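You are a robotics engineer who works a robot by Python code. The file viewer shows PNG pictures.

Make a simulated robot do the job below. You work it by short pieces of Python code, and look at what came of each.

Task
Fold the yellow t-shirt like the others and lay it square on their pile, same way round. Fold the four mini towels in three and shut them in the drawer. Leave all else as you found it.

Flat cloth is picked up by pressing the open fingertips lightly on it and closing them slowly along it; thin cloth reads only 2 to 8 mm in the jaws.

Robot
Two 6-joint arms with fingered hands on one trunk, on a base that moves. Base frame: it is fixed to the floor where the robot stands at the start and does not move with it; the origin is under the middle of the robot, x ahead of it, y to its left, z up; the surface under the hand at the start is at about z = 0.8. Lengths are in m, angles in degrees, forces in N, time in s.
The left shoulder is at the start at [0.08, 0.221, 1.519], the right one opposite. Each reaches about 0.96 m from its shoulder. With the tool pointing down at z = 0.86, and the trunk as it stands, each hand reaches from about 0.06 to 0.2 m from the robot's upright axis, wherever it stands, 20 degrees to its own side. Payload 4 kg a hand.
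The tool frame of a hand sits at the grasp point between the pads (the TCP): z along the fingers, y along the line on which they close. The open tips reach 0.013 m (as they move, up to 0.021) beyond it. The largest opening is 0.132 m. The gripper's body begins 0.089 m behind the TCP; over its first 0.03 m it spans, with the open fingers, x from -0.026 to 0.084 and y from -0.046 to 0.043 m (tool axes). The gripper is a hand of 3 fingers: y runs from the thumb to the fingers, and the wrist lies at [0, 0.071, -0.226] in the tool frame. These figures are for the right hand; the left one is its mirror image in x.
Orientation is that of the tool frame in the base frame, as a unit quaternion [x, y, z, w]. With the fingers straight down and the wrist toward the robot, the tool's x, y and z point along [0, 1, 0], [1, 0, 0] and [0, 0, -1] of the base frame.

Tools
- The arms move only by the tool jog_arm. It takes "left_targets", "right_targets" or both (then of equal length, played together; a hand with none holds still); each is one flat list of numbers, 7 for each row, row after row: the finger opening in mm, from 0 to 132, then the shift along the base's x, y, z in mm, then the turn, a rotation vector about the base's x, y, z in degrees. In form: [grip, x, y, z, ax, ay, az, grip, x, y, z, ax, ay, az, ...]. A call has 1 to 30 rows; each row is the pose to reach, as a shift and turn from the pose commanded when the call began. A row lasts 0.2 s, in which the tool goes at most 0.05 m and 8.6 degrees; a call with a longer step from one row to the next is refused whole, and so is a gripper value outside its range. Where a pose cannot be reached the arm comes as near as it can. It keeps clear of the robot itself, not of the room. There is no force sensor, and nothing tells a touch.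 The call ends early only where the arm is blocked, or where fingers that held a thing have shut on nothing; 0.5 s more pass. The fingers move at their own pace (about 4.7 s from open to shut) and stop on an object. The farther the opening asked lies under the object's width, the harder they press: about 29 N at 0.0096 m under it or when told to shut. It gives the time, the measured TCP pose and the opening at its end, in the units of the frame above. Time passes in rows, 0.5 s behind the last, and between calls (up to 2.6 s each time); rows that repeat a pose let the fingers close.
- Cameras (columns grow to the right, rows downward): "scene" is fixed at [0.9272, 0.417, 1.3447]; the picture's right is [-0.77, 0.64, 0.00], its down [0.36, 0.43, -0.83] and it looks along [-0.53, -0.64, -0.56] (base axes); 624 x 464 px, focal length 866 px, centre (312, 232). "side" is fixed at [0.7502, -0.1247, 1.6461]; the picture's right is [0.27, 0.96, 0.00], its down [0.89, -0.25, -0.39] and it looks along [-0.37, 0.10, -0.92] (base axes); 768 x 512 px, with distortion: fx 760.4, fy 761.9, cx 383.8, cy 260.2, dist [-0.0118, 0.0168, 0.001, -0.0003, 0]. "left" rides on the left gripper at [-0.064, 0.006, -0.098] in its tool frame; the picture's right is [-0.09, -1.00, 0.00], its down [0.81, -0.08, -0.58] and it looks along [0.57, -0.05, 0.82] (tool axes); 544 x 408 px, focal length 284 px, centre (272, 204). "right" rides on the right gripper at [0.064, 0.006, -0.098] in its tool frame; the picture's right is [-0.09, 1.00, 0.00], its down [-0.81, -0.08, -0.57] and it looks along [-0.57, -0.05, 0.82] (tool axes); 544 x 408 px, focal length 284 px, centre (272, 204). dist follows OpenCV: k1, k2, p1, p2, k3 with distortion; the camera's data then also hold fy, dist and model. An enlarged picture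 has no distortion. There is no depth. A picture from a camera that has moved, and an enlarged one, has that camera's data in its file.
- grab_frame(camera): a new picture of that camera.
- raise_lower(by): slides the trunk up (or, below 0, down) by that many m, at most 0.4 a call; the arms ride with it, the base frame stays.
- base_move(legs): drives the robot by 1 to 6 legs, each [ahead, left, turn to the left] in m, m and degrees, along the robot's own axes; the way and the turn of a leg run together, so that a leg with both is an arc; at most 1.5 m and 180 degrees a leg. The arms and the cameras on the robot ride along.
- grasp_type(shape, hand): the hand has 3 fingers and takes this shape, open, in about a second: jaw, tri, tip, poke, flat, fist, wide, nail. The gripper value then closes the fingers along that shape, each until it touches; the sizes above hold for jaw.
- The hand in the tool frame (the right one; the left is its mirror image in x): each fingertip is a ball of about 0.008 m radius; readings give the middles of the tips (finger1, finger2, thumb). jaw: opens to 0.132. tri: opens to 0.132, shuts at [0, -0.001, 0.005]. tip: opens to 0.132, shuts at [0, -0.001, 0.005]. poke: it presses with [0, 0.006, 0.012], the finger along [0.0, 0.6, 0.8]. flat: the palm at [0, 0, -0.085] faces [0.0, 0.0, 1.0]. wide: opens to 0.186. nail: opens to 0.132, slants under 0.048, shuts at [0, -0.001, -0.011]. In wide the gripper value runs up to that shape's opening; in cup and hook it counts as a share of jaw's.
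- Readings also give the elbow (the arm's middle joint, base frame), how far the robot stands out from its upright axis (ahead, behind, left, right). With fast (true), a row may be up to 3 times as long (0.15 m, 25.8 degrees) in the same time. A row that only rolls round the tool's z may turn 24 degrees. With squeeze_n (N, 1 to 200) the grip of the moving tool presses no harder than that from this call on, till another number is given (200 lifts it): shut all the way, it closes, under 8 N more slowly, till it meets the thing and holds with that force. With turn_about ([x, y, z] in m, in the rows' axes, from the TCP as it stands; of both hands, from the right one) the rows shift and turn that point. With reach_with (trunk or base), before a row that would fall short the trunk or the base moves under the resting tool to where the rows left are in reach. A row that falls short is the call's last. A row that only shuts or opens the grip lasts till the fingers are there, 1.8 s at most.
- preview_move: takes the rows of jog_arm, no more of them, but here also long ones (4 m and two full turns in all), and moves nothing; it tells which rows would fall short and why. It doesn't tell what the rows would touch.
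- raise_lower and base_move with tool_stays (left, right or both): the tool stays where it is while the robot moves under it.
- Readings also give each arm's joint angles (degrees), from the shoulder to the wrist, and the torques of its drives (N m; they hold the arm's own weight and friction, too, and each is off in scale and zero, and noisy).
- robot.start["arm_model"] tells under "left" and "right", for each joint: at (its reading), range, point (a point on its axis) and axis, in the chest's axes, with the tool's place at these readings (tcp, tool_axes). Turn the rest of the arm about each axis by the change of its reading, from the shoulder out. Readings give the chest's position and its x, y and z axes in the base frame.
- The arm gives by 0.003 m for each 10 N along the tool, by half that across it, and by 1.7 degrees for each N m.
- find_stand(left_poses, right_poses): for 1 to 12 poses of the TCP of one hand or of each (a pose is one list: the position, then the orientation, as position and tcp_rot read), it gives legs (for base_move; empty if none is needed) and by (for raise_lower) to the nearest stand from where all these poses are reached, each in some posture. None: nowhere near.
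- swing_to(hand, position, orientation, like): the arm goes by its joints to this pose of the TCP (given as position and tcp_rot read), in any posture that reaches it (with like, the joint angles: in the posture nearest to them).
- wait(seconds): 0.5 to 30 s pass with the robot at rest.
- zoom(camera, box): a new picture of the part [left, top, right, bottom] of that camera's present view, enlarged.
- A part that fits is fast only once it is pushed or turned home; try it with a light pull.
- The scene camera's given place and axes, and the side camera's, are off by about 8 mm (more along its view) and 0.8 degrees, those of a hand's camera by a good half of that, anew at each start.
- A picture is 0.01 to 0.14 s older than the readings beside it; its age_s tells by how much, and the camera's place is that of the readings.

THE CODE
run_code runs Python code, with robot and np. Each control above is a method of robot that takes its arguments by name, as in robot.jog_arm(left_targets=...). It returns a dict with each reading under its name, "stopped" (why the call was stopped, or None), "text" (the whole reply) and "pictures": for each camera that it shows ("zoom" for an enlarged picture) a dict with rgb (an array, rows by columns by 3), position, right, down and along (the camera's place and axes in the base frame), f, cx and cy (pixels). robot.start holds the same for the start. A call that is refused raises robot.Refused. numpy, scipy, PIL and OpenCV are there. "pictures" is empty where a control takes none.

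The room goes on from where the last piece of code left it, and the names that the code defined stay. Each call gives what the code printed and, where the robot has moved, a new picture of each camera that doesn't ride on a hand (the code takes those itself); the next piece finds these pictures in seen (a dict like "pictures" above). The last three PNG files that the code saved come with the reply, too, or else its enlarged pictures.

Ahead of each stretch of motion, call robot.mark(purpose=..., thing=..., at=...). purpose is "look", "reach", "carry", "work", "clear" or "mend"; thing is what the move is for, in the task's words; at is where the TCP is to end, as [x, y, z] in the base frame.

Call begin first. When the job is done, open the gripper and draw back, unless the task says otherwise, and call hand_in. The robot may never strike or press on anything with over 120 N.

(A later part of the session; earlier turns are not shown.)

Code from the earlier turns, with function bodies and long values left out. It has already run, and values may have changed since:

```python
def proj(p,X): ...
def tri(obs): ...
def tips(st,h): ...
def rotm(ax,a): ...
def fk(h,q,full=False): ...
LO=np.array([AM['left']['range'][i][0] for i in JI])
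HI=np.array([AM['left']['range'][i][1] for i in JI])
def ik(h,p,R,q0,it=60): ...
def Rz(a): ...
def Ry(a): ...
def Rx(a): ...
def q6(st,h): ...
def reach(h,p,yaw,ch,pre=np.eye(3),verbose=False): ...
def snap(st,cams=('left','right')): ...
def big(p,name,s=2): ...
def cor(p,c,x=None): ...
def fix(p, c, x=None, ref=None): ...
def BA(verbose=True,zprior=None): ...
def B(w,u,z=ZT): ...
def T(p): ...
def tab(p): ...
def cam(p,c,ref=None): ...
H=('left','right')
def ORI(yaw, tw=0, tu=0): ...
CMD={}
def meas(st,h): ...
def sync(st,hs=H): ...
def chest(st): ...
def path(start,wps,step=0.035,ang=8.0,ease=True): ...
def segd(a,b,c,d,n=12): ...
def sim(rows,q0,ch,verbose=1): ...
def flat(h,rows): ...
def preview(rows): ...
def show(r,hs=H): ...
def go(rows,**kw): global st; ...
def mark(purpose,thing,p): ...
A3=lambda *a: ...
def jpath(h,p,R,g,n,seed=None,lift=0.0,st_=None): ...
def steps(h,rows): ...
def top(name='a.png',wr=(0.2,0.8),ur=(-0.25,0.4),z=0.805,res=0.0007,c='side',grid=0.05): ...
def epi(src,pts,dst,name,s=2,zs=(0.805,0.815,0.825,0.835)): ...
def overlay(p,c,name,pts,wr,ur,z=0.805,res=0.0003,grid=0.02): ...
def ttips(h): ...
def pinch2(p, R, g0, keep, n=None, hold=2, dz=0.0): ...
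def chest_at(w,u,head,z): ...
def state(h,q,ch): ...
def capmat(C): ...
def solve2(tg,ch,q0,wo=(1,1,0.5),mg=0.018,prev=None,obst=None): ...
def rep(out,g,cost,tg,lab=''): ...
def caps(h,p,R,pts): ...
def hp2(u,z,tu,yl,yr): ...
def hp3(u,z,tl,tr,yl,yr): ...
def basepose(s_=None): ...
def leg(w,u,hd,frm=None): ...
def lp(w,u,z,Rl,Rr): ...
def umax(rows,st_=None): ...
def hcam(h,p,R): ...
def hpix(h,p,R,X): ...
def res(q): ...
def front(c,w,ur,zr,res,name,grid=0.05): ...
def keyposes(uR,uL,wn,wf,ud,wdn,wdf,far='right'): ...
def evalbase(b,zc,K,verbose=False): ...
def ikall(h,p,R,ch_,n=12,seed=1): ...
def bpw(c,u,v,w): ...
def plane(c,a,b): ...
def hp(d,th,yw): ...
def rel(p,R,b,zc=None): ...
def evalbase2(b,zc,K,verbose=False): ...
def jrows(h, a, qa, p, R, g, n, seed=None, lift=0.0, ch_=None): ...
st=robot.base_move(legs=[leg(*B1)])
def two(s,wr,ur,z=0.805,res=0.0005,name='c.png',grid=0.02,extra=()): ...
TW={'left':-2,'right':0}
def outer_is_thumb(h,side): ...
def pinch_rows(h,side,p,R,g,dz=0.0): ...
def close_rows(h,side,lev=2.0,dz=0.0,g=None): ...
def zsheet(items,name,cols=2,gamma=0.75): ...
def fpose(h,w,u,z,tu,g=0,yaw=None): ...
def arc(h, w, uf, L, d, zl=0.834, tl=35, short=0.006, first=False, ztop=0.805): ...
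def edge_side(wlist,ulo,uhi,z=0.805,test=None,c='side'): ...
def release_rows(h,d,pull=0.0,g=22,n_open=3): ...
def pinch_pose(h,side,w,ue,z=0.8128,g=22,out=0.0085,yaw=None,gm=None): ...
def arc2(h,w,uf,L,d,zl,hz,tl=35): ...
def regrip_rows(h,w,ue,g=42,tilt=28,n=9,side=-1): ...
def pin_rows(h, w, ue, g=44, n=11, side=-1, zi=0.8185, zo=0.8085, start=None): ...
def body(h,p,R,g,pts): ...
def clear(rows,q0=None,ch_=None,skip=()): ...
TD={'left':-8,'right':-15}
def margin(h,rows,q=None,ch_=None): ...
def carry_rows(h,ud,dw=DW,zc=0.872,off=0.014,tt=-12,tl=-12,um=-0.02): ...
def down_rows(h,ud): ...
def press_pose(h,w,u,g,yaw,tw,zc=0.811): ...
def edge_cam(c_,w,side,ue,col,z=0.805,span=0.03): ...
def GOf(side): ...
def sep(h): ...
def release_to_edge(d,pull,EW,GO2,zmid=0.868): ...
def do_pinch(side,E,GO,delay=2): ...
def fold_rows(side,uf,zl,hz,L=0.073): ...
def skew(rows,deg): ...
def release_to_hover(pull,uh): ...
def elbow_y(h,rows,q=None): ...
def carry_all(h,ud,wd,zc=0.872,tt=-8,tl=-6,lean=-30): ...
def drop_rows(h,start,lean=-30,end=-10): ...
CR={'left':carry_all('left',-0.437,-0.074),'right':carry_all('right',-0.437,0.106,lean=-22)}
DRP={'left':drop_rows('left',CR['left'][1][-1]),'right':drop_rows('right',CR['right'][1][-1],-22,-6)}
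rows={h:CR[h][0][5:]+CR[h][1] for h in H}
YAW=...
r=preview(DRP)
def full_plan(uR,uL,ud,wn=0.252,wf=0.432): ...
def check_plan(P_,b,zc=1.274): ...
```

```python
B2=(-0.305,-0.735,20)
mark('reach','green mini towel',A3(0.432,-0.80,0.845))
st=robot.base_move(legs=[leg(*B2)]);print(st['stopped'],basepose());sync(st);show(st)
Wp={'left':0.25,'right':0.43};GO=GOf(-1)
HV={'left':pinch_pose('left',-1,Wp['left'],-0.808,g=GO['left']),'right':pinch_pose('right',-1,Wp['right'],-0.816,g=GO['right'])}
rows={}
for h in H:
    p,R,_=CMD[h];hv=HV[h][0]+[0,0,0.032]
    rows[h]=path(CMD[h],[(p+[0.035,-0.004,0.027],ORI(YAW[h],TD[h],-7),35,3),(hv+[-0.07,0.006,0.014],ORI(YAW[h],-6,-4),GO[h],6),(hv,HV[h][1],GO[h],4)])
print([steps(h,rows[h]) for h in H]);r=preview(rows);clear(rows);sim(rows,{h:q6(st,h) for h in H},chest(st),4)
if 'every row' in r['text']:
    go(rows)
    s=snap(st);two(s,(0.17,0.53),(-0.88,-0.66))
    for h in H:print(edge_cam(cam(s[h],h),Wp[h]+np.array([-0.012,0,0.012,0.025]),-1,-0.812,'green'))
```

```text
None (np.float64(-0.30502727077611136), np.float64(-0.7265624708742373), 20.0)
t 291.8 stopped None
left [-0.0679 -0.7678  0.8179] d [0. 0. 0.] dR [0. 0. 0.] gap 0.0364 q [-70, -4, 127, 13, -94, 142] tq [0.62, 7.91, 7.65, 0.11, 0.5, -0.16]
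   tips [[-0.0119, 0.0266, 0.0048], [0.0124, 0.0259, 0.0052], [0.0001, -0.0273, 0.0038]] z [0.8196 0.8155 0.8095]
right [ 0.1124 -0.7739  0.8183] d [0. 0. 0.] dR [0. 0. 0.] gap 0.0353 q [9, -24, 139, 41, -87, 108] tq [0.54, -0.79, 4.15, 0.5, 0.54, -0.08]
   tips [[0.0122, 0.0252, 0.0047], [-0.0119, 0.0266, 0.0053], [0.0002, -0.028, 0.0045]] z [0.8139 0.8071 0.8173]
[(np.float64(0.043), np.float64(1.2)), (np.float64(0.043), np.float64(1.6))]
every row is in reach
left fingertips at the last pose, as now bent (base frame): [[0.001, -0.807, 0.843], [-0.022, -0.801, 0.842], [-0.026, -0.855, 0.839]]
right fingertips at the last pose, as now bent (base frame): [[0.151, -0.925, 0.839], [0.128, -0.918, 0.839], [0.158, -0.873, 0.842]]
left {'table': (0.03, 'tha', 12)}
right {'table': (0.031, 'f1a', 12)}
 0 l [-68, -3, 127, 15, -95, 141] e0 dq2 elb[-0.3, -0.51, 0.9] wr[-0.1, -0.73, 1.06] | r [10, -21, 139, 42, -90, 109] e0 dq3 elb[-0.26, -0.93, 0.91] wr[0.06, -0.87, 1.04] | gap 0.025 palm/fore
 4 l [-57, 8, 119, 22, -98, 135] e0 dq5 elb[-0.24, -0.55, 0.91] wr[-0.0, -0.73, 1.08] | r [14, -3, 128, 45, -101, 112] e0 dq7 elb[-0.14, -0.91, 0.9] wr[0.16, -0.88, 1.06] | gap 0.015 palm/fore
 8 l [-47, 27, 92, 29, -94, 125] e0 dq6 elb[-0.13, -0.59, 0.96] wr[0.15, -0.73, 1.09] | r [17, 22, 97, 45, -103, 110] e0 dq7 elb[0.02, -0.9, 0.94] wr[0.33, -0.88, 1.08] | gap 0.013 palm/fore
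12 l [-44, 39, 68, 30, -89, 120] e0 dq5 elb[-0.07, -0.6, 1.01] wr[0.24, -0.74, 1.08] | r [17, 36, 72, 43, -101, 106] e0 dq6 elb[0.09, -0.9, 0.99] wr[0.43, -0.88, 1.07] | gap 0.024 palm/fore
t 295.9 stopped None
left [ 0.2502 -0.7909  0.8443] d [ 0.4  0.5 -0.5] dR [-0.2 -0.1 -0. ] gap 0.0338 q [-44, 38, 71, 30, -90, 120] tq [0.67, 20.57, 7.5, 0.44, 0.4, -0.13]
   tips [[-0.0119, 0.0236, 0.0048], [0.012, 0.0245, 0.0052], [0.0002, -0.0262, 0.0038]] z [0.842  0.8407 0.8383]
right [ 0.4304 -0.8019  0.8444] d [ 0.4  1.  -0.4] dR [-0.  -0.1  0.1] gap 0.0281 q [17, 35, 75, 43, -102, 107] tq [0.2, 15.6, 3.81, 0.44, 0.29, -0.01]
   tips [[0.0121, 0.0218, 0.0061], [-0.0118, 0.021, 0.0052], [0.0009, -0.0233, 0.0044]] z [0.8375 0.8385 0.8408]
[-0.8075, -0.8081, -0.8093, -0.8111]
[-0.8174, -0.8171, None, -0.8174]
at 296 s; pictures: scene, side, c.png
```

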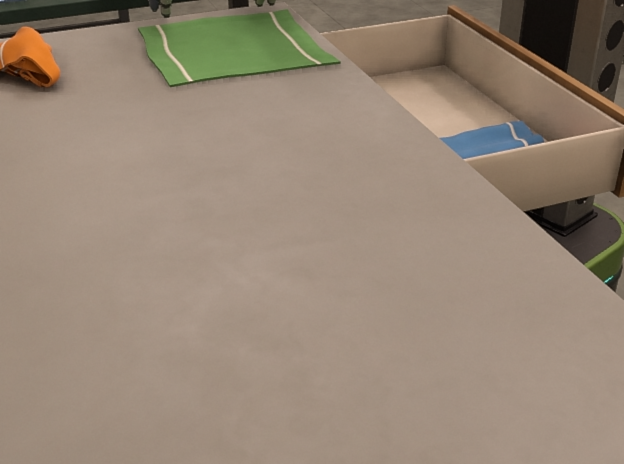

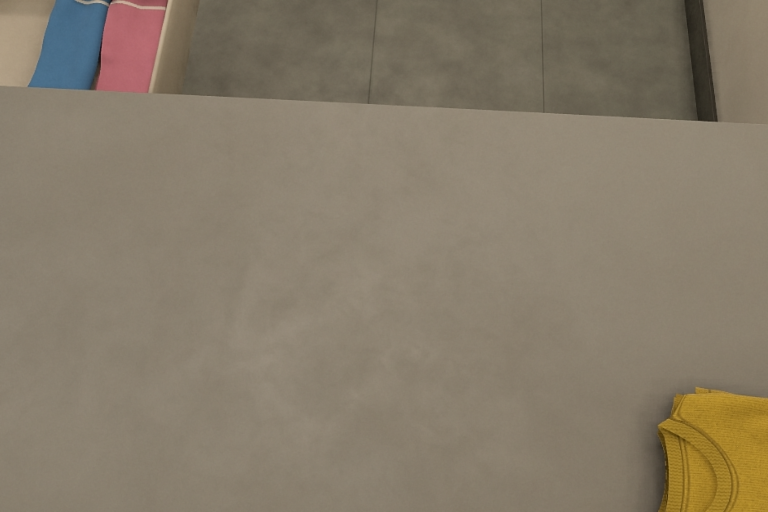

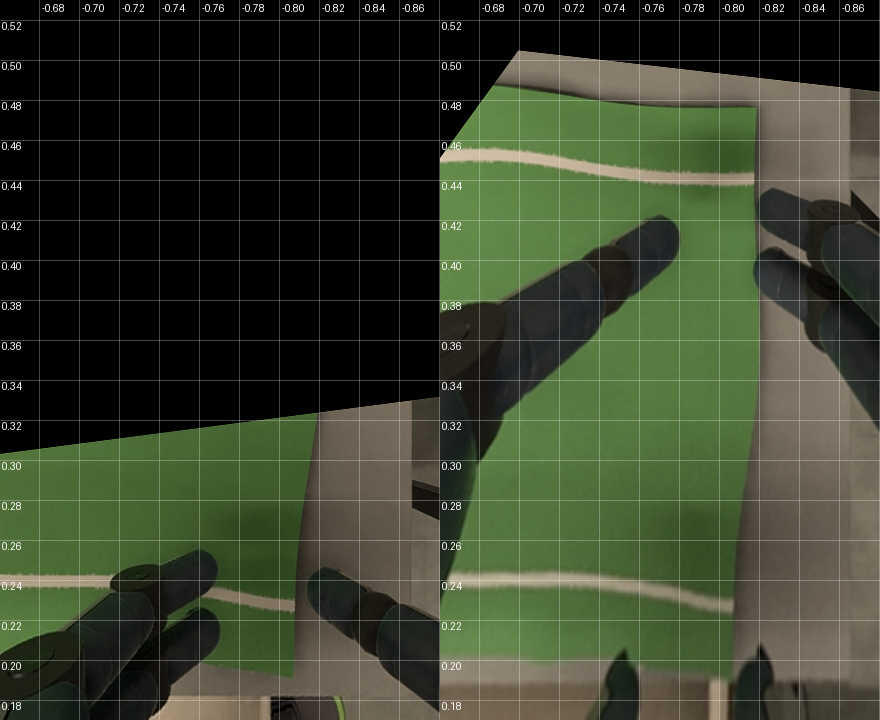

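```python
mark('work','green mini towel',A3(0.43,-0.785,0.813))
ok=do_pinch(-1,{'left':(0.25,-0.8082),'right':(0.43,-0.8172)},GO)
s=snap(st);big(s['left'],'c.png',1.5)
def edge_scene(wl,ue,col,side=1):
    ps=robot.grab_frame(camera='scene')['pictures']['scene'];uv=proj(cam(ps,'scene'),np.array([[w,ue,0.805] for w in wl]))
    x0,x1=uv[:,0].min()-15,uv[:,0].max()+15;hh=(x1-x0)*464/624;y0=max(0,uv[:,1].mean()-hh/2)
    z=robot.zoom(camera='scene',box=[int(x0),int(y0),int(x1),int(y0+hh)])['pictures']['zoom']
    return edge_cam(cam(z,'scene',ref=ps),wl,side,ue,col,z=0.8008)
uLs=edge_scene([0.25,0.34,0.43],-0.548,'green');print(uLs)
if ok:
    rows=skew(fold_rows(-1,{'left':-0.728,'right':-0.737},0.835,0.049,L=0.065),-2)
    r=preview(rows)
    if 'every row' in r['text']:
        mark('work','green mini towel',rows['right'][-1][0]);go(rows);print([sep(h) for h in H])
s=snap(st);big(s['right'],'b.png',1.5);two(s,(0.17,0.53),(-0.78,-0.52),z=0.812,name='a.png')
print(edge_scene([0.25,0.34,0.43],-0.548,'green'))
```

```text
t 299.7 stopped None
left [ 0.2489 -0.7731  0.8142] d [-0.3  0.6  1.4] dR [0.1 0.  0.1] gap 0.0101 q [-43, 36, 70, 30, -88, 118] tq [0.04, 18.61, 6.23, 0.45, 0.05, 0.0]
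   tips [[-0.0113, 0.008, 0.0029], [0.0113, 0.0092, 0.003], [0.0004, -0.0058, 0.0006]] z [0.8124 0.8116 0.8131]
right [ 0.4301 -0.786   0.8139] d [-0.6 -0.   1.1] dR [-0.  -0.1  0.2] gap 0.0112 q [16, 34, 71, 42, -97, 105] tq [0.9, 16.03, 3.79, 0.48, 0.52, -0.15]
   tips [[0.0121, 0.0082, 0.0027], [-0.0125, 0.0091, 0.0031], [0.0, -0.0058, -0.0005]] z [0.8109 0.8105 0.8146]
sep [np.float64(0.0144), np.float64(0.0144)]
[-0.5465, -0.5513, -0.5591]
every row is in reach
left fingertips at the last pose, as now bent (base frame): [[0.032, -0.725, 0.829], [0.009, -0.718, 0.828], [0.018, -0.731, 0.839]]
right fingertips at the last pose, as now bent (base frame): [[0.197, -0.803, 0.838], [0.174, -0.796, 0.838], [0.19, -0.787, 0.832]]
t 302.9 stopped None
left [ 0.2516 -0.6803  0.8361] d [-0.9  0.7  1.1] dR [0.  0.4 0.2] gap 0.0094 q [-20, 27, 74, 75, -90, 100] tq [0.27, 18.17, 7.62, 1.01, 0.02, -0.01]
   tips [[-0.0113, 0.008, 0.0029], [0.0128, 0.0073, 0.0038], [0.0004, -0.0058, 0.0006]] z [0.8292 0.8287 0.8389]
right [ 0.4333 -0.6875  0.8353] d [-0.8  0.5  0.3] dR [0.2 0.  0. ] gap 0.0097 q [-6, 49, 49, 4, -94, 118] tq [0.77, 19.71, 3.91, -0.08, 0.39, -0.14]
   tips [[0.0121, 0.0082, 0.0027], [-0.0125, 0.0091, 0.0031], [0.0001, -0.0045, -0.0013]] z [0.838  0.8377 0.8338]
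[np.float64(0.0134), np.float64(0.0132)]
[-0.5456, -0.551, -0.5597]
at 303 s; pictures: scene, side, c.png, b.png, a.png
```

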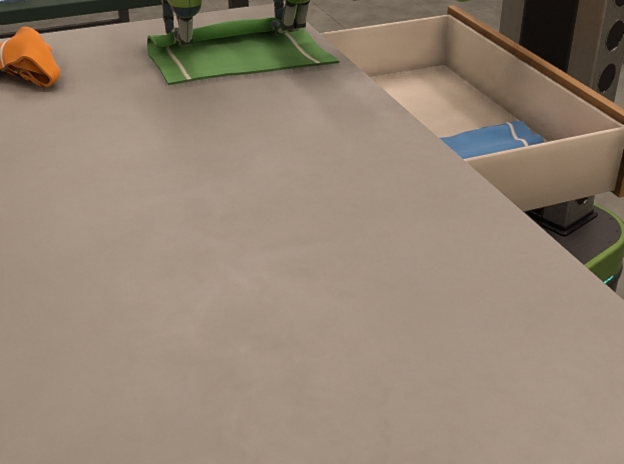

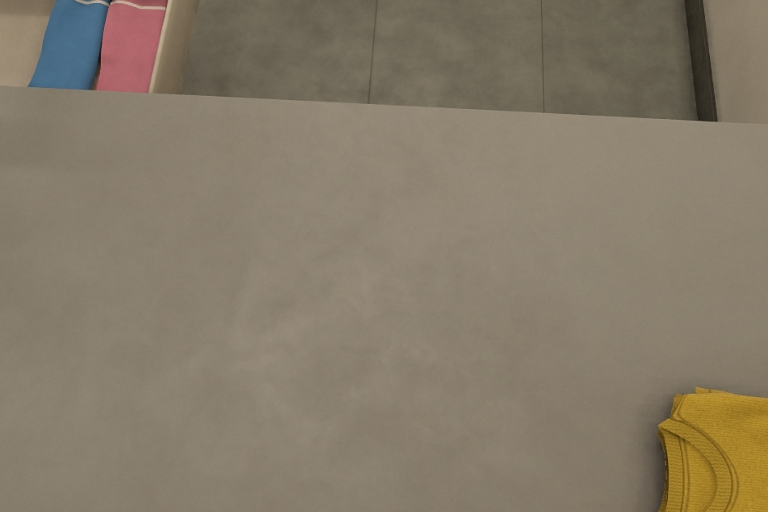

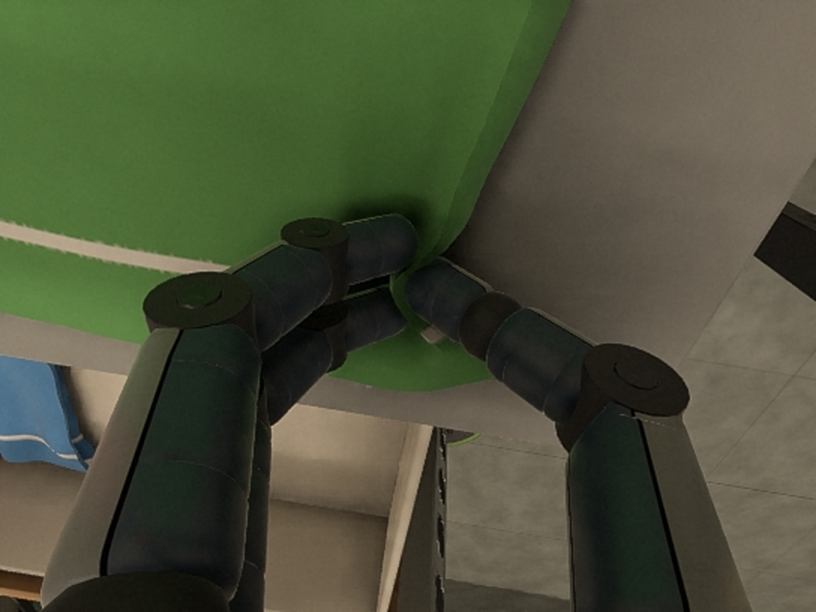

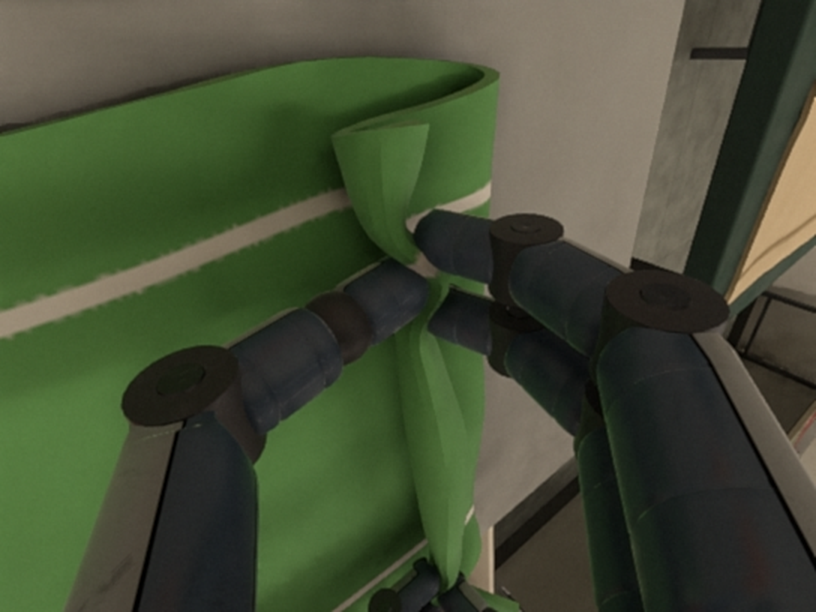

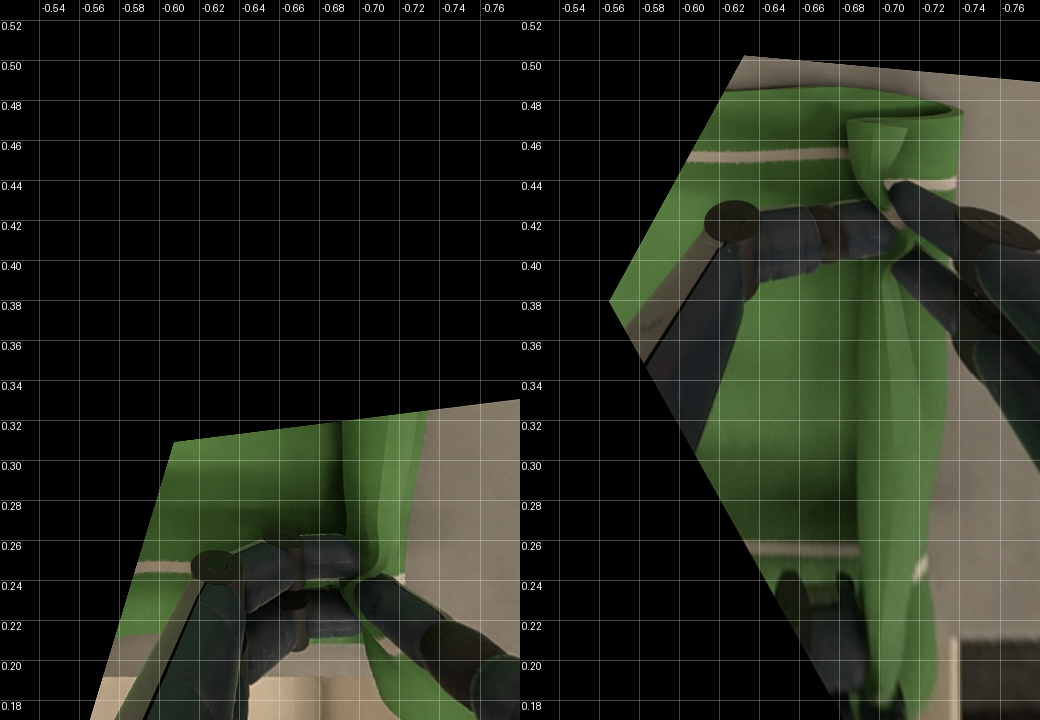

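```python
GO=GOf(1)
rows=release_to_edge(1,{'left':-0.008,'right':-0.008},{'left':(0.255,-0.546),'right':(0.435,-0.559)},GO)
r=preview(rows)
if 'every row' in r['text']:
    mark('reach','green mini towel',rows['right'][-1][0]);go(rows);Wp={'left':0.255,'right':0.435}
    s=snap(st);two(s,(0.17,0.53),(-0.76,-0.50),z=0.812)
    z=robot.zoom(camera='scene',box=[130,0,350,163])['pictures']['zoom'];big(z,'a.png',1.7)
    for h in H:print(edge_cam(cam(s[h],h),Wp[h]+np.array([-0.012,0,0.012,0.025]),1,-0.55,'green'))
```

```text
every row is in reach
left fingertips at the last pose, as now bent (base frame): [[0.074, -0.607, 0.843], [0.051, -0.601, 0.842], [0.059, -0.617, 0.846]]
right fingertips at the last pose, as now bent (base frame): [[0.234, -0.697, 0.843], [0.211, -0.69, 0.843], [0.227, -0.68, 0.846]]
t 306.8 stopped None
left [ 0.254  -0.5587  0.8454] d [-0.8  0.4  0.6] dR [0.1 0.3 0.1] gap 0.0266 q [-19, 30, 84, 44, -105, 106] tq [0.07, 17.82, 8.08, 0.53, 0.33, -0.11]
   tips [[-0.0126, 0.0214, 0.0046], [0.0122, 0.0215, 0.005], [0.0004, -0.0228, 0.0041]] z [0.8404 0.8393 0.8421]
right [ 0.4345 -0.5753  0.8452] d [-0.5  0.3  0.4] dR [ 0.  -0.   0.2] gap 0.031 q [-6, 48, 53, 31, -84, 119] tq [0.71, 18.75, 4.25, 0.38, 0.19, -0.09]
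   tips [[0.0122, 0.0235, 0.0054], [-0.0123, 0.0238, 0.0054], [0.0002, -0.0244, 0.0035]] z [0.8419 0.8418 0.8396]
[-0.5449, -0.5467, -0.5476, -0.5482]
[-0.559, -0.559, None, -0.5575]
at 307 s; pictures: scene, side, c.png, a.png
```

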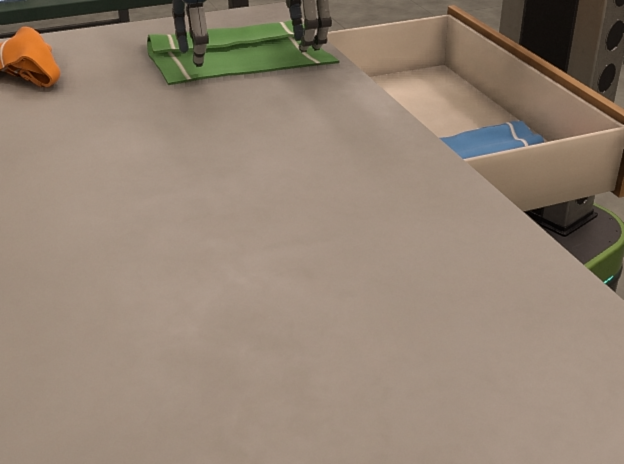

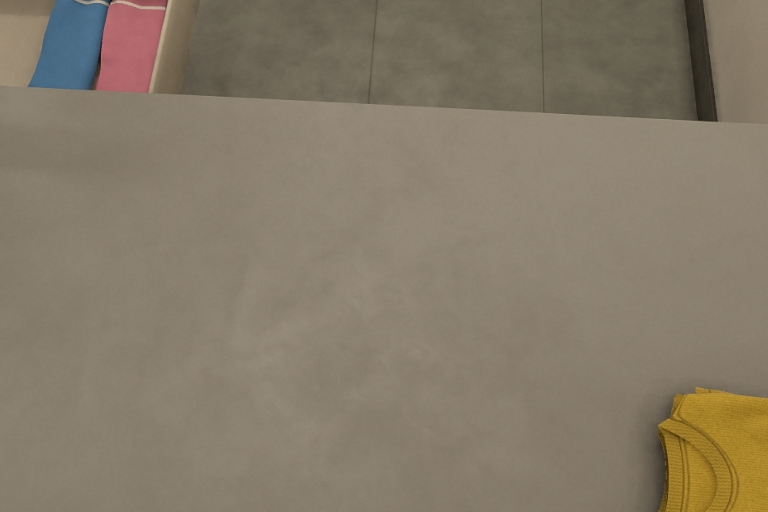

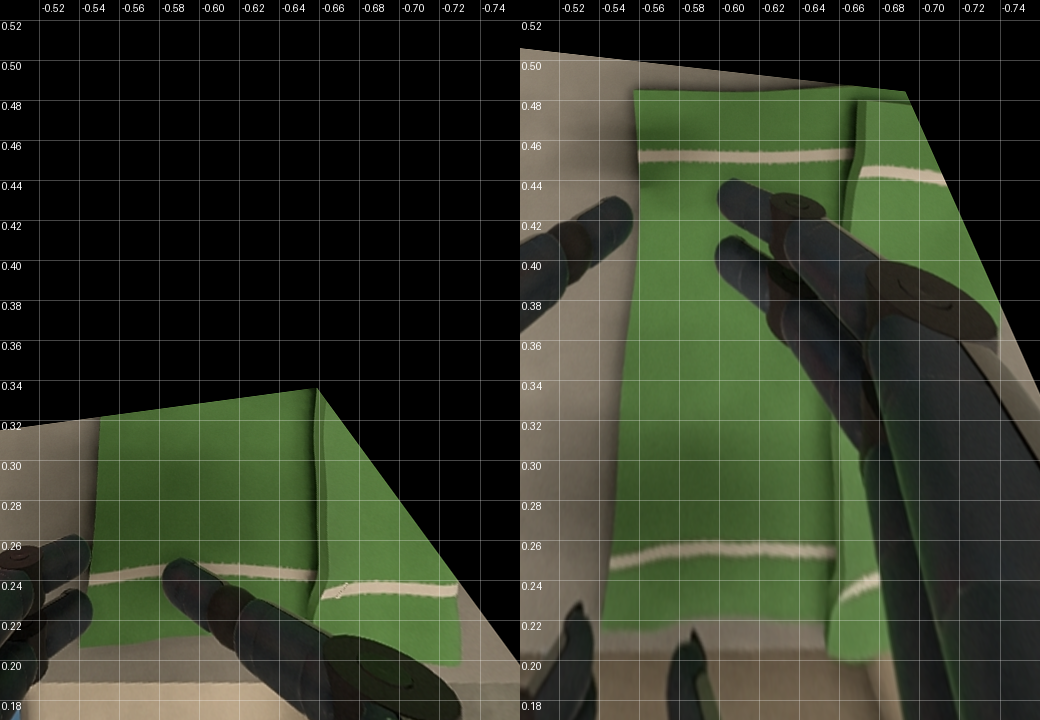

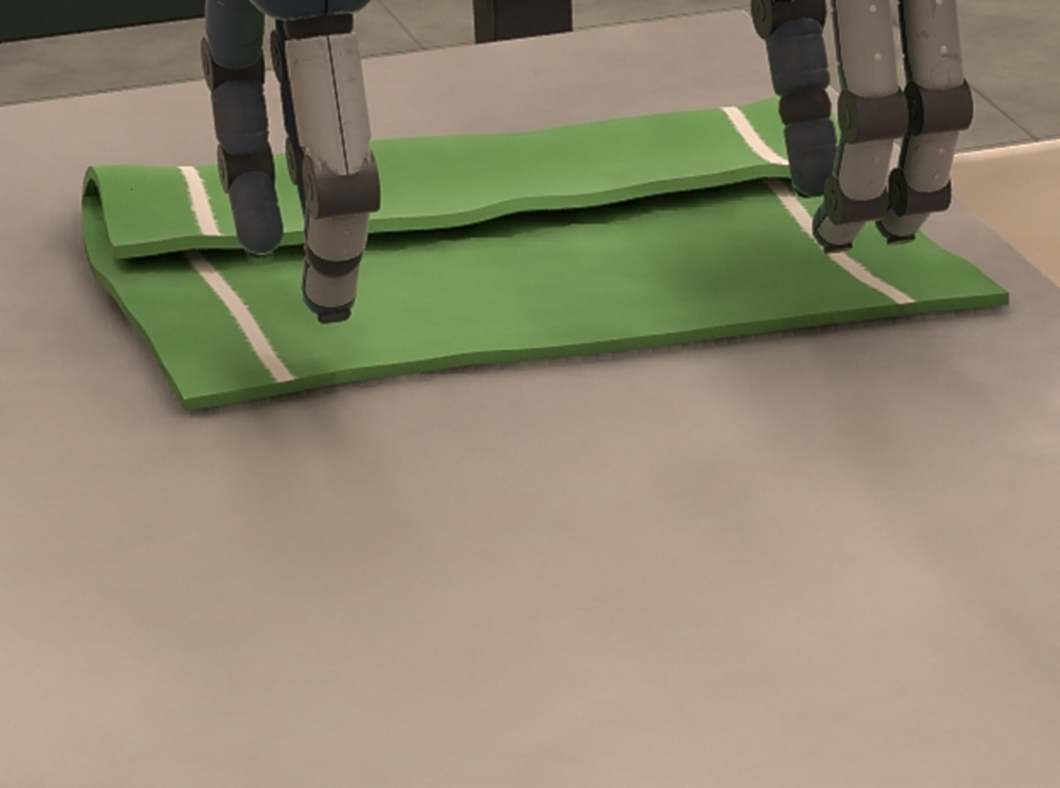

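```python
mark('work','green mini towel',A3(0.435,-0.59,0.813))
ok=do_pinch(1,{'left':(0.255,-0.5467),'right':(0.435,-0.559)},GO)
if ok:
    rows=skew(fold_rows(1,{'left':-0.636,'right':-0.648},0.847,0.055),-3)
    r=preview(rows)
    if 'every row' in r['text']:
        mark('work','green mini towel',rows['right'][-1][0]);go(rows)
s=snap(st);big(s['right'],'b.png',1.5);two(s,(0.17,0.53),(-0.80,-0.56),z=0.812,name='a.png')
```

```text
t 310.7 stopped None
left [ 0.2558 -0.5778  0.8131] d [ 0.3 -0.7  0.3] dR [-0.1 -0.1  0.1] gap 0.0108 q [-21, 29, 80, 43, -100, 103] tq [-0.09, 16.85, 6.86, 0.59, -0.02, -0.06]
   tips [[-0.0121, 0.0084, 0.0033], [0.012, 0.0076, 0.0034], [-0.0002, -0.0067, -0.0001]] z [0.8099 0.809  0.8135]
right [ 0.4334 -0.5919  0.8147] d [-1.   0.2  1.9] dR [ 0.   0.1 -0.3] gap 0.0133 q [-4, 46, 51, 31, -81, 116] tq [1.52, 16.59, 2.96, -0.15, 0.33, -0.17]
   tips [[0.012, 0.0088, 0.0032], [-0.0122, 0.0092, 0.0024], [0.0002, -0.0067, -0.0004]] z [0.8123 0.8131 0.8145]
sep [np.float64(0.0147), np.float64(0.0157)]
every row is in reach
left fingertips at the last pose, as now bent (base frame): [[0.028, -0.73, 0.85], [0.005, -0.724, 0.849], [0.012, -0.741, 0.843]]
right fingertips at the last pose, as now bent (base frame): [[0.188, -0.812, 0.839], [0.166, -0.803, 0.84], [0.181, -0.797, 0.851]]
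t 314.6 stopped None
left [ 0.2502 -0.6916  0.8472] d [ 0.7 -0.6  0.2] dR [-0.2 -0.1 -0.2] gap 0.0101 q [-46, 40, 68, 3, -102, 118] tq [0.95, 20.28, 7.92, 0.05, -0.17, -0.11]
   tips [[-0.0116, 0.0087, 0.004], [0.012, 0.0076, 0.0034], [-0.0002, -0.0067, -0.0001]] z [0.8495 0.8481 0.8435]
right [ 0.4282 -0.7024  0.847 ] d [-0.5 -1.4  0. ] dR [-0.1  0.4 -0.1] gap 0.0104 q [18, 33, 66, 75, -89, 101] tq [0.62, 16.13, 4.16, 0.82, 0.51, -0.15]
   tips [[0.0119, 0.0084, 0.0028], [-0.0116, 0.0081, 0.0023], [0.0002, -0.0067, -0.0004]] z [0.8396 0.8408 0.8512]
at 315 s; pictures: scene, side, b.png, a.png
```

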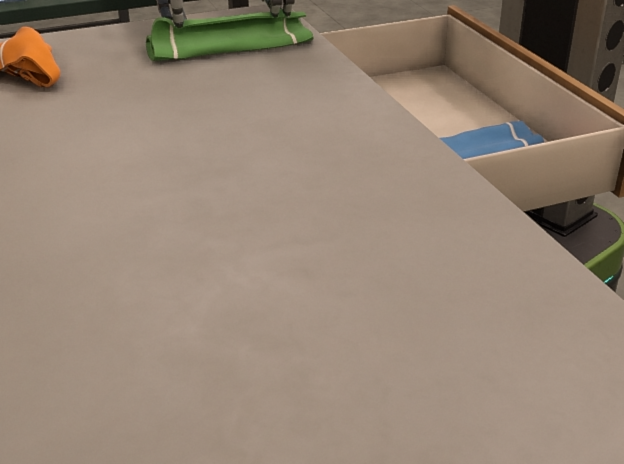

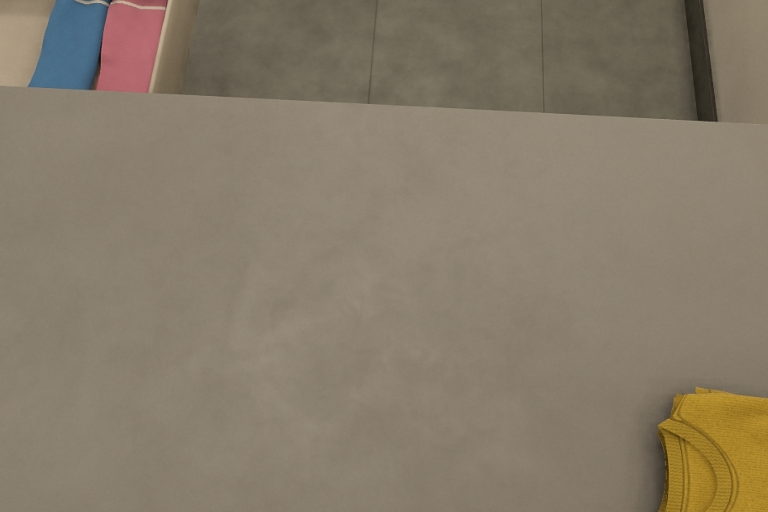

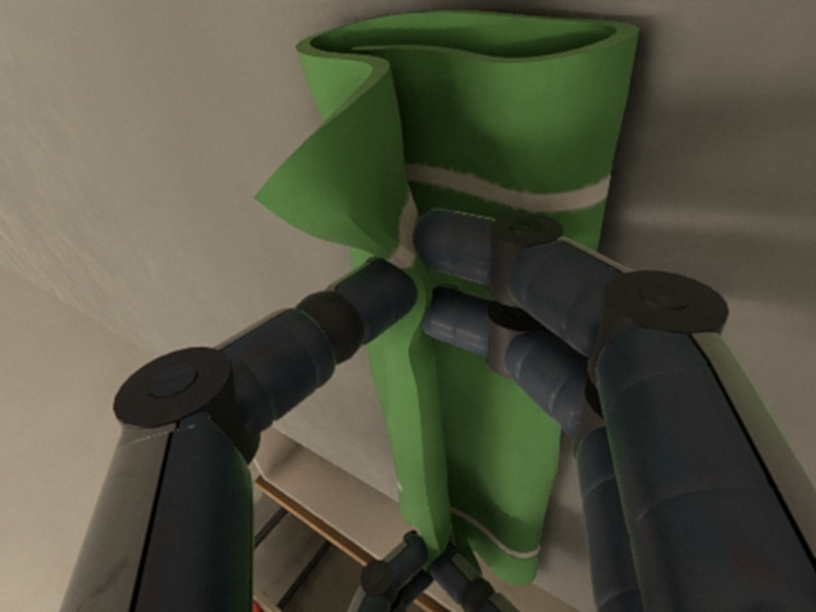

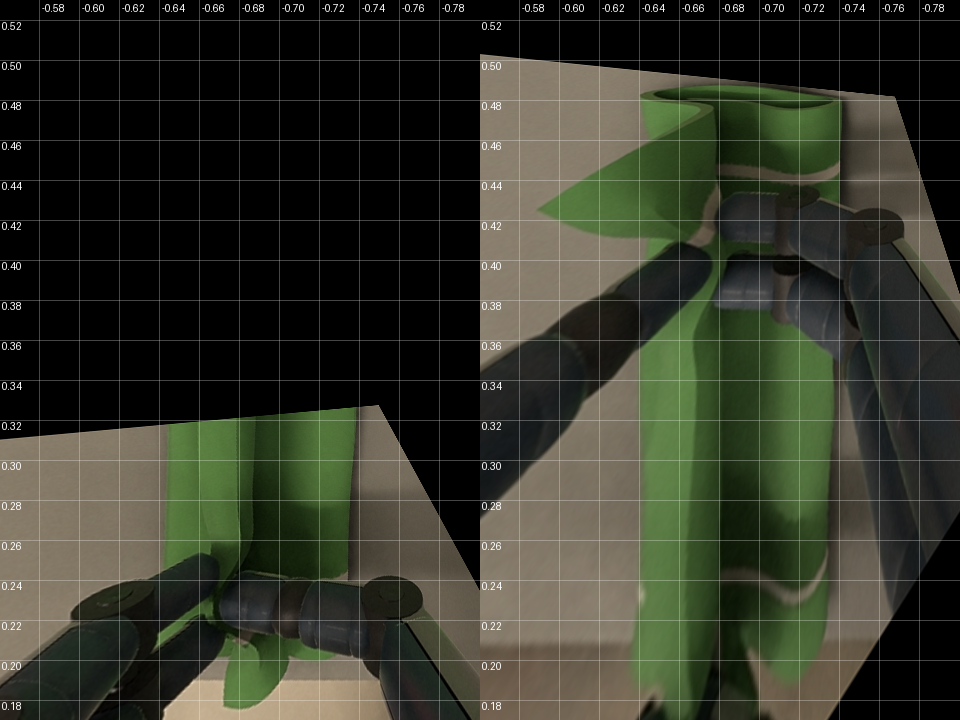

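```python
rows=release_to_hover(0.010,{'left':-0.726,'right':-0.734})
r=preview(rows);sim(rows,{h:q6(st,h) for h in H},chest(st),4)
if 'every row' in r['text']:
    mark('clear','green mini towel',rows['right'][-1][0]);go(rows)
    s=snap(st);two(s,(0.17,0.53),(-0.82,-0.58),z=0.812)
    z=robot.zoom(camera='scene',box=[130,0,350,163])['pictures']['zoom'];big(z,'a.png',1.7)
    for h in H:print(edge_cam(cam(s[h],h),CMD[h][0][0]+np.array([-0.012,0,0.012,0.025]),-1,-0.735,'green',z=0.812))
```

```text
every row is in reach
left fingertips at the last pose, as now bent (base frame): [[0.017, -0.762, 0.857], [-0.007, -0.757, 0.857], [0.0, -0.775, 0.856]]
right fingertips at the last pose, as now bent (base frame): [[0.177, -0.844, 0.853], [0.155, -0.836, 0.853], [0.171, -0.827, 0.86]]
 0 l [-47, 41, 66, 3, -101, 118] e0 dq2 elb[-0.06, -0.62, 1.01] wr[0.24, -0.77, 1.07] | r [19, 34, 64, 75, -89, 99] e0 dq2 elb[0.08, -0.9, 0.98] wr[0.43, -0.89, 0.99] | gap 0.045 flange/fore
 4 l [-48, 42, 64, 3, -100, 119] e0 dq0 elb[-0.06, -0.62, 1.02] wr[0.24, -0.78, 1.07] | r [20, 34, 64, 75, -90, 99] e0 dq0 elb[0.08, -0.91, 0.98] wr[0.43, -0.91, 0.99] | gap 0.041 flange/fore
 8 l [-49, 43, 64, 6, -100, 121] e0 dq3 elb[-0.06, -0.63, 1.03] wr[0.24, -0.79, 1.09] | r [21, 34, 68, 72, -94, 103] e0 dq4 elb[0.08, -0.91, 0.98] wr[0.43, -0.92, 1.02] | gap 0.037 flange/fore
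12 l [-42, 37, 75, 23, -98, 119] e0 dq5 elb[-0.07, -0.59, 1.0] wr[0.24, -0.71, 1.09] | r [15, 35, 73, 54, -95, 109] e0 dq5 elb[0.09, -0.89, 0.99] wr[0.43, -0.86, 1.06] | gap 0.042 palm/fore
t 318.2 stopped None
left [ 0.2497 -0.7267  0.8582] d [ 0.2 -0.7  0.2] dR [ 0.1 -0.2  0.1] gap 0.0425 q [-42, 37, 76, 23, -99, 120] tq [0.03, 20.8, 7.41, 0.19, 0.3, -0.11]
   tips [[-0.0124, 0.0302, 0.0044], [0.0117, 0.0296, 0.0057], [0.0003, -0.0312, 0.0055]] z [0.8618 0.8593 0.8453]
right [ 0.4285 -0.7351  0.8581] d [-0.2 -1.1  0.1] dR [-0.2  0.1 -0.2] gap 0.0428 q [15, 35, 74, 54, -96, 110] tq [-0.09, 15.45, 4.08, 0.64, 0.37, -0.03]
   tips [[0.012, 0.0299, 0.006], [-0.0122, 0.0298, 0.0042], [-0.0002, -0.0312, 0.0039]] z [0.845  0.847  0.8618]
[-0.7332, -0.7329, -0.7332, -0.7338]
[-0.7398, -0.7404, -0.7404, -0.7398]
at 318 s; pictures: scene, side, c.png, a.png
```

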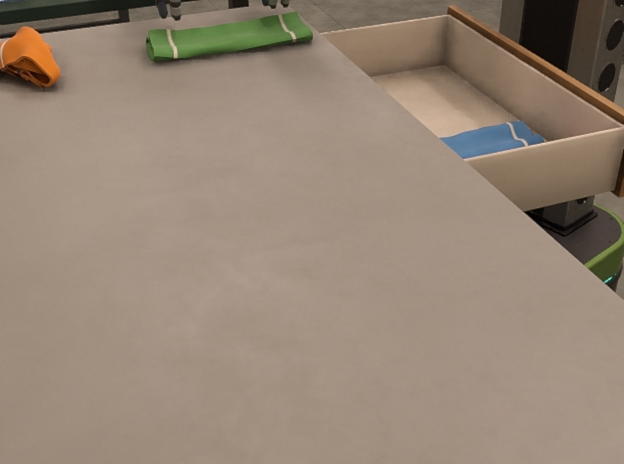

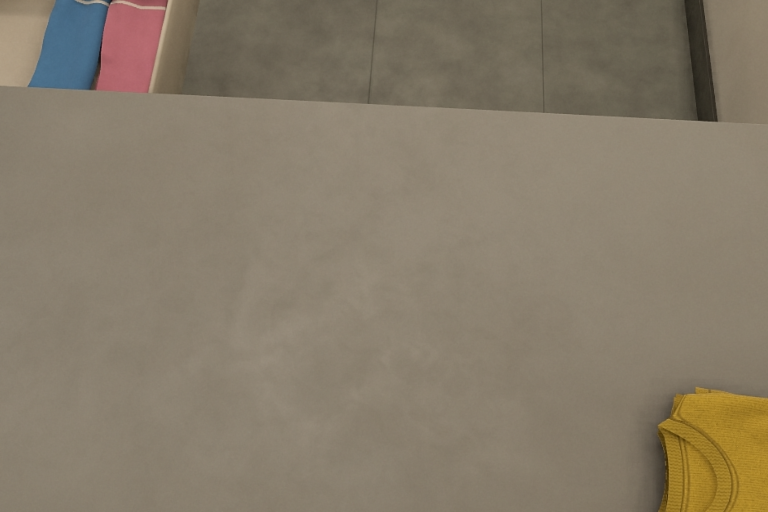

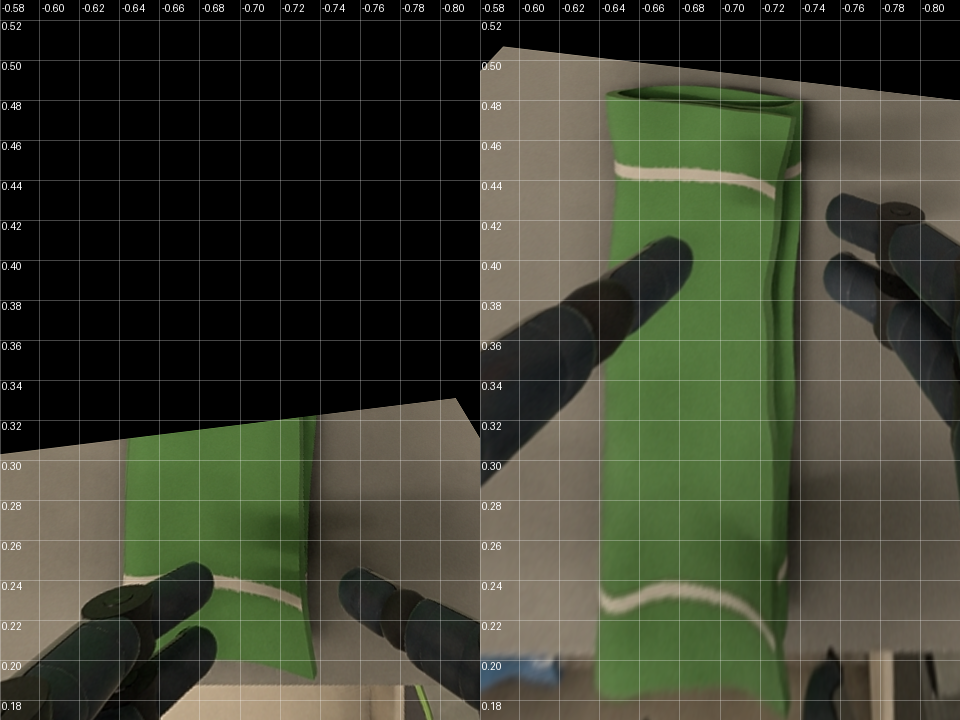

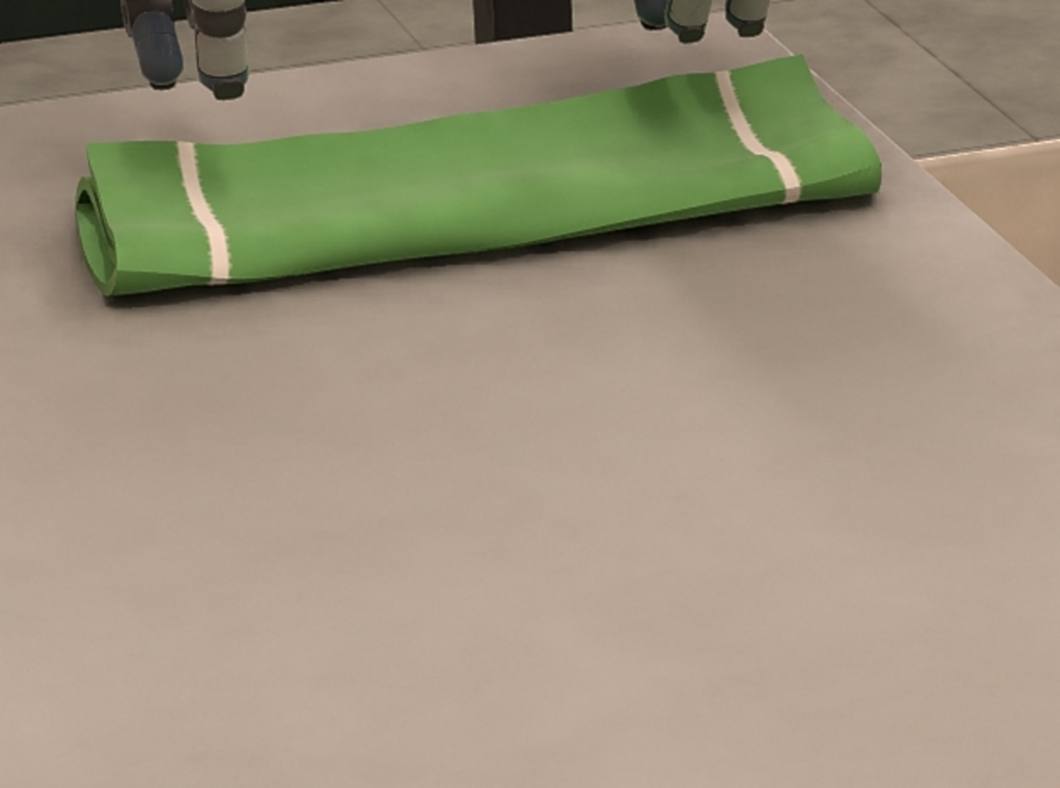

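```python
sync(st)
PIN={'left':pin_rows('left',0.25,-0.734),'right':pin_rows('right',0.43,-0.7405)}
def carry_all(h,start,ud,wd,um,zc=0.872,tt=-8,tl=-6,lean=-30):
    p,R,_=start;w=p[0];y0=YAW[h];y1={'left':92,'right':-92}[h];o=lambda tw,tu,f=1:ORI(y0+(y1-y0)*f,tw,tu)
    if h=='right':tt,tl=-15,-12
    return path(start,[(p+[0,0.008,0.028],o(TW[h]-2,-18,0),0,3),(A3(w-0.05,p[1]+0.3*(um-p[1])+0.008,zc),o(-9,tl,0.3),0,3),(A3(wd+0.07,um,zc-0.004),o(tt,tl),0,7),(A3(wd,(um+ud+0.027)/2,0.828),o(tt+1,tl-2),0,4),
       (A3(wd,ud+0.027,0.765),o(TD[h],lean*0.7),0,3),(A3(wd,ud+0.030,0.724),o(TD[h],lean*0.85),0,3),(A3(wd,ud+0.018,0.698),o(TD[h],lean*0.95),0,3),(A3(wd,ud,0.683),o(TD[h],lean),0,3)])
CR={'left':carry_all('left',PIN['left'][-1],-0.544,-0.073,-0.60),'right':carry_all('right',PIN['right'][-1],-0.544,0.107,-0.60,lean=-26)}
DRP={'left':drop_rows('left',CR['left'][-1]),'right':drop_rows('right',CR['right'][-1],-26,-8)}
print([margin(h,PIN[h]+CR[h]+DRP[h]) for h in H],min(np.abs(elbow_y('right',CR['right']+DRP['right']))));clear({h:CR[h]+DRP[h] for h in H})
r=preview({h:PIN[h][3::6]+CR[h][1::2]+[CR[h][-1]]+DRP[h][::2] for h in H})
if 'every row' in r['text']:
    mark('reach','green mini towel',PIN['right'][-1][0]);go(PIN);print([sep(h) for h in H])
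    if all(sep(h)>0.017 for h in H):
        mark('carry','green mini towel',CR['right'][-1][0]);go({h:CR[h][:17] for h in H});print([sep(h) for h in H])
    s=snap(st);big(s['right'],'b.png',1.5);big(s['left'],'a.png',1.5)
    z=robot.zoom(camera='scene',box=[300,0,560,193])['pictures']['zoom'];big(z,'c.png',1.7)
```

```text
[np.float64(2.7), np.float64(18.9)] 0.21
left {'table': (0.012, 'tha', 0), 'front': (0.018, 'box', 28), 'fwall': (0.017, 'box', 28), 'floor': (0.007, 'tha', 29)}
right {'table': (0.012, 'f2a', 0), 'floor': (0.005, 'f2a', 29)}
every row is in reach
left fingertips at the last pose, as now bent (base frame): [[-0.23, -0.516, 0.82], [-0.253, -0.509, 0.816], [-0.259, -0.571, 0.808]]
right fingertips at the last pose, as now bent (base frame): [[-0.078, -0.632, 0.811], [-0.1, -0.623, 0.806], [-0.069, -0.571, 0.819]]
t 322.5 stopped None
left [ 0.2502 -0.695   0.8181] d [0.2 0.  0.3] dR [-0.2  0.3 -0.2] gap 0.0133 q [-42, 36, 71, 16, -97, 116] tq [0.65, 19.07, 7.04, 0.2, 0.04, -0.12]
   tips [[-0.0119, 0.0111, 0.0024], [0.0121, 0.0105, 0.0029], [0.0006, -0.0075, 0.0016]] z [0.8205 0.8188 0.8138]
right [ 0.4298 -0.7007  0.8183] d [-0.2  0.9  0.5] dR [ 0.  -0.1  0. ] gap 0.0176 q [14, 34, 66, 61, -88, 103] tq [0.45, 16.13, 3.99, 0.65, 0.51, -0.09]
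   tips [[0.0112, 0.0109, 0.0039], [-0.0121, 0.0109, 0.0022], [0.0002, -0.011, 0.0001]] z [0.8105 0.8123 0.8223]
[np.float64(0.0183), np.float64(0.0219)]
t 327.3 stopped None
left [-0.0732 -0.5585  0.8279] d [-0.2  0.  -0.1] dR [-0.1  0.3 -0.4] gap 0.0133 q [-28, -22, 144, 32, -107, 110] tq [0.71, 1.58, 7.16, 0.44, 0.13, -0.03]
   tips [[-0.0124, 0.0105, 0.0033], [0.0123, 0.0098, 0.0032], [0.0005, -0.0098, 0.0008]] z [0.8275 0.8246 0.8257]
right [ 0.1072 -0.5587  0.8279] d [ 0.2 -0.2 -0.1] dR [0.  0.2 0.1] gap 0.0166 q [-27, -8, 126, 26, -68, 136] tq [1.4, 4.38, 4.35, 0.12, 1.1, -0.22]
   tips [[0.0112, 0.0109, 0.0039], [-0.0116, 0.0122, 0.0029], [0.0002, -0.011, 0.0001]] z [0.8241 0.8195 0.8306]
[np.float64(0.02), np.float64(0.0226)]
at 327 s; pictures: scene, side, b.png, a.png, c.png
```

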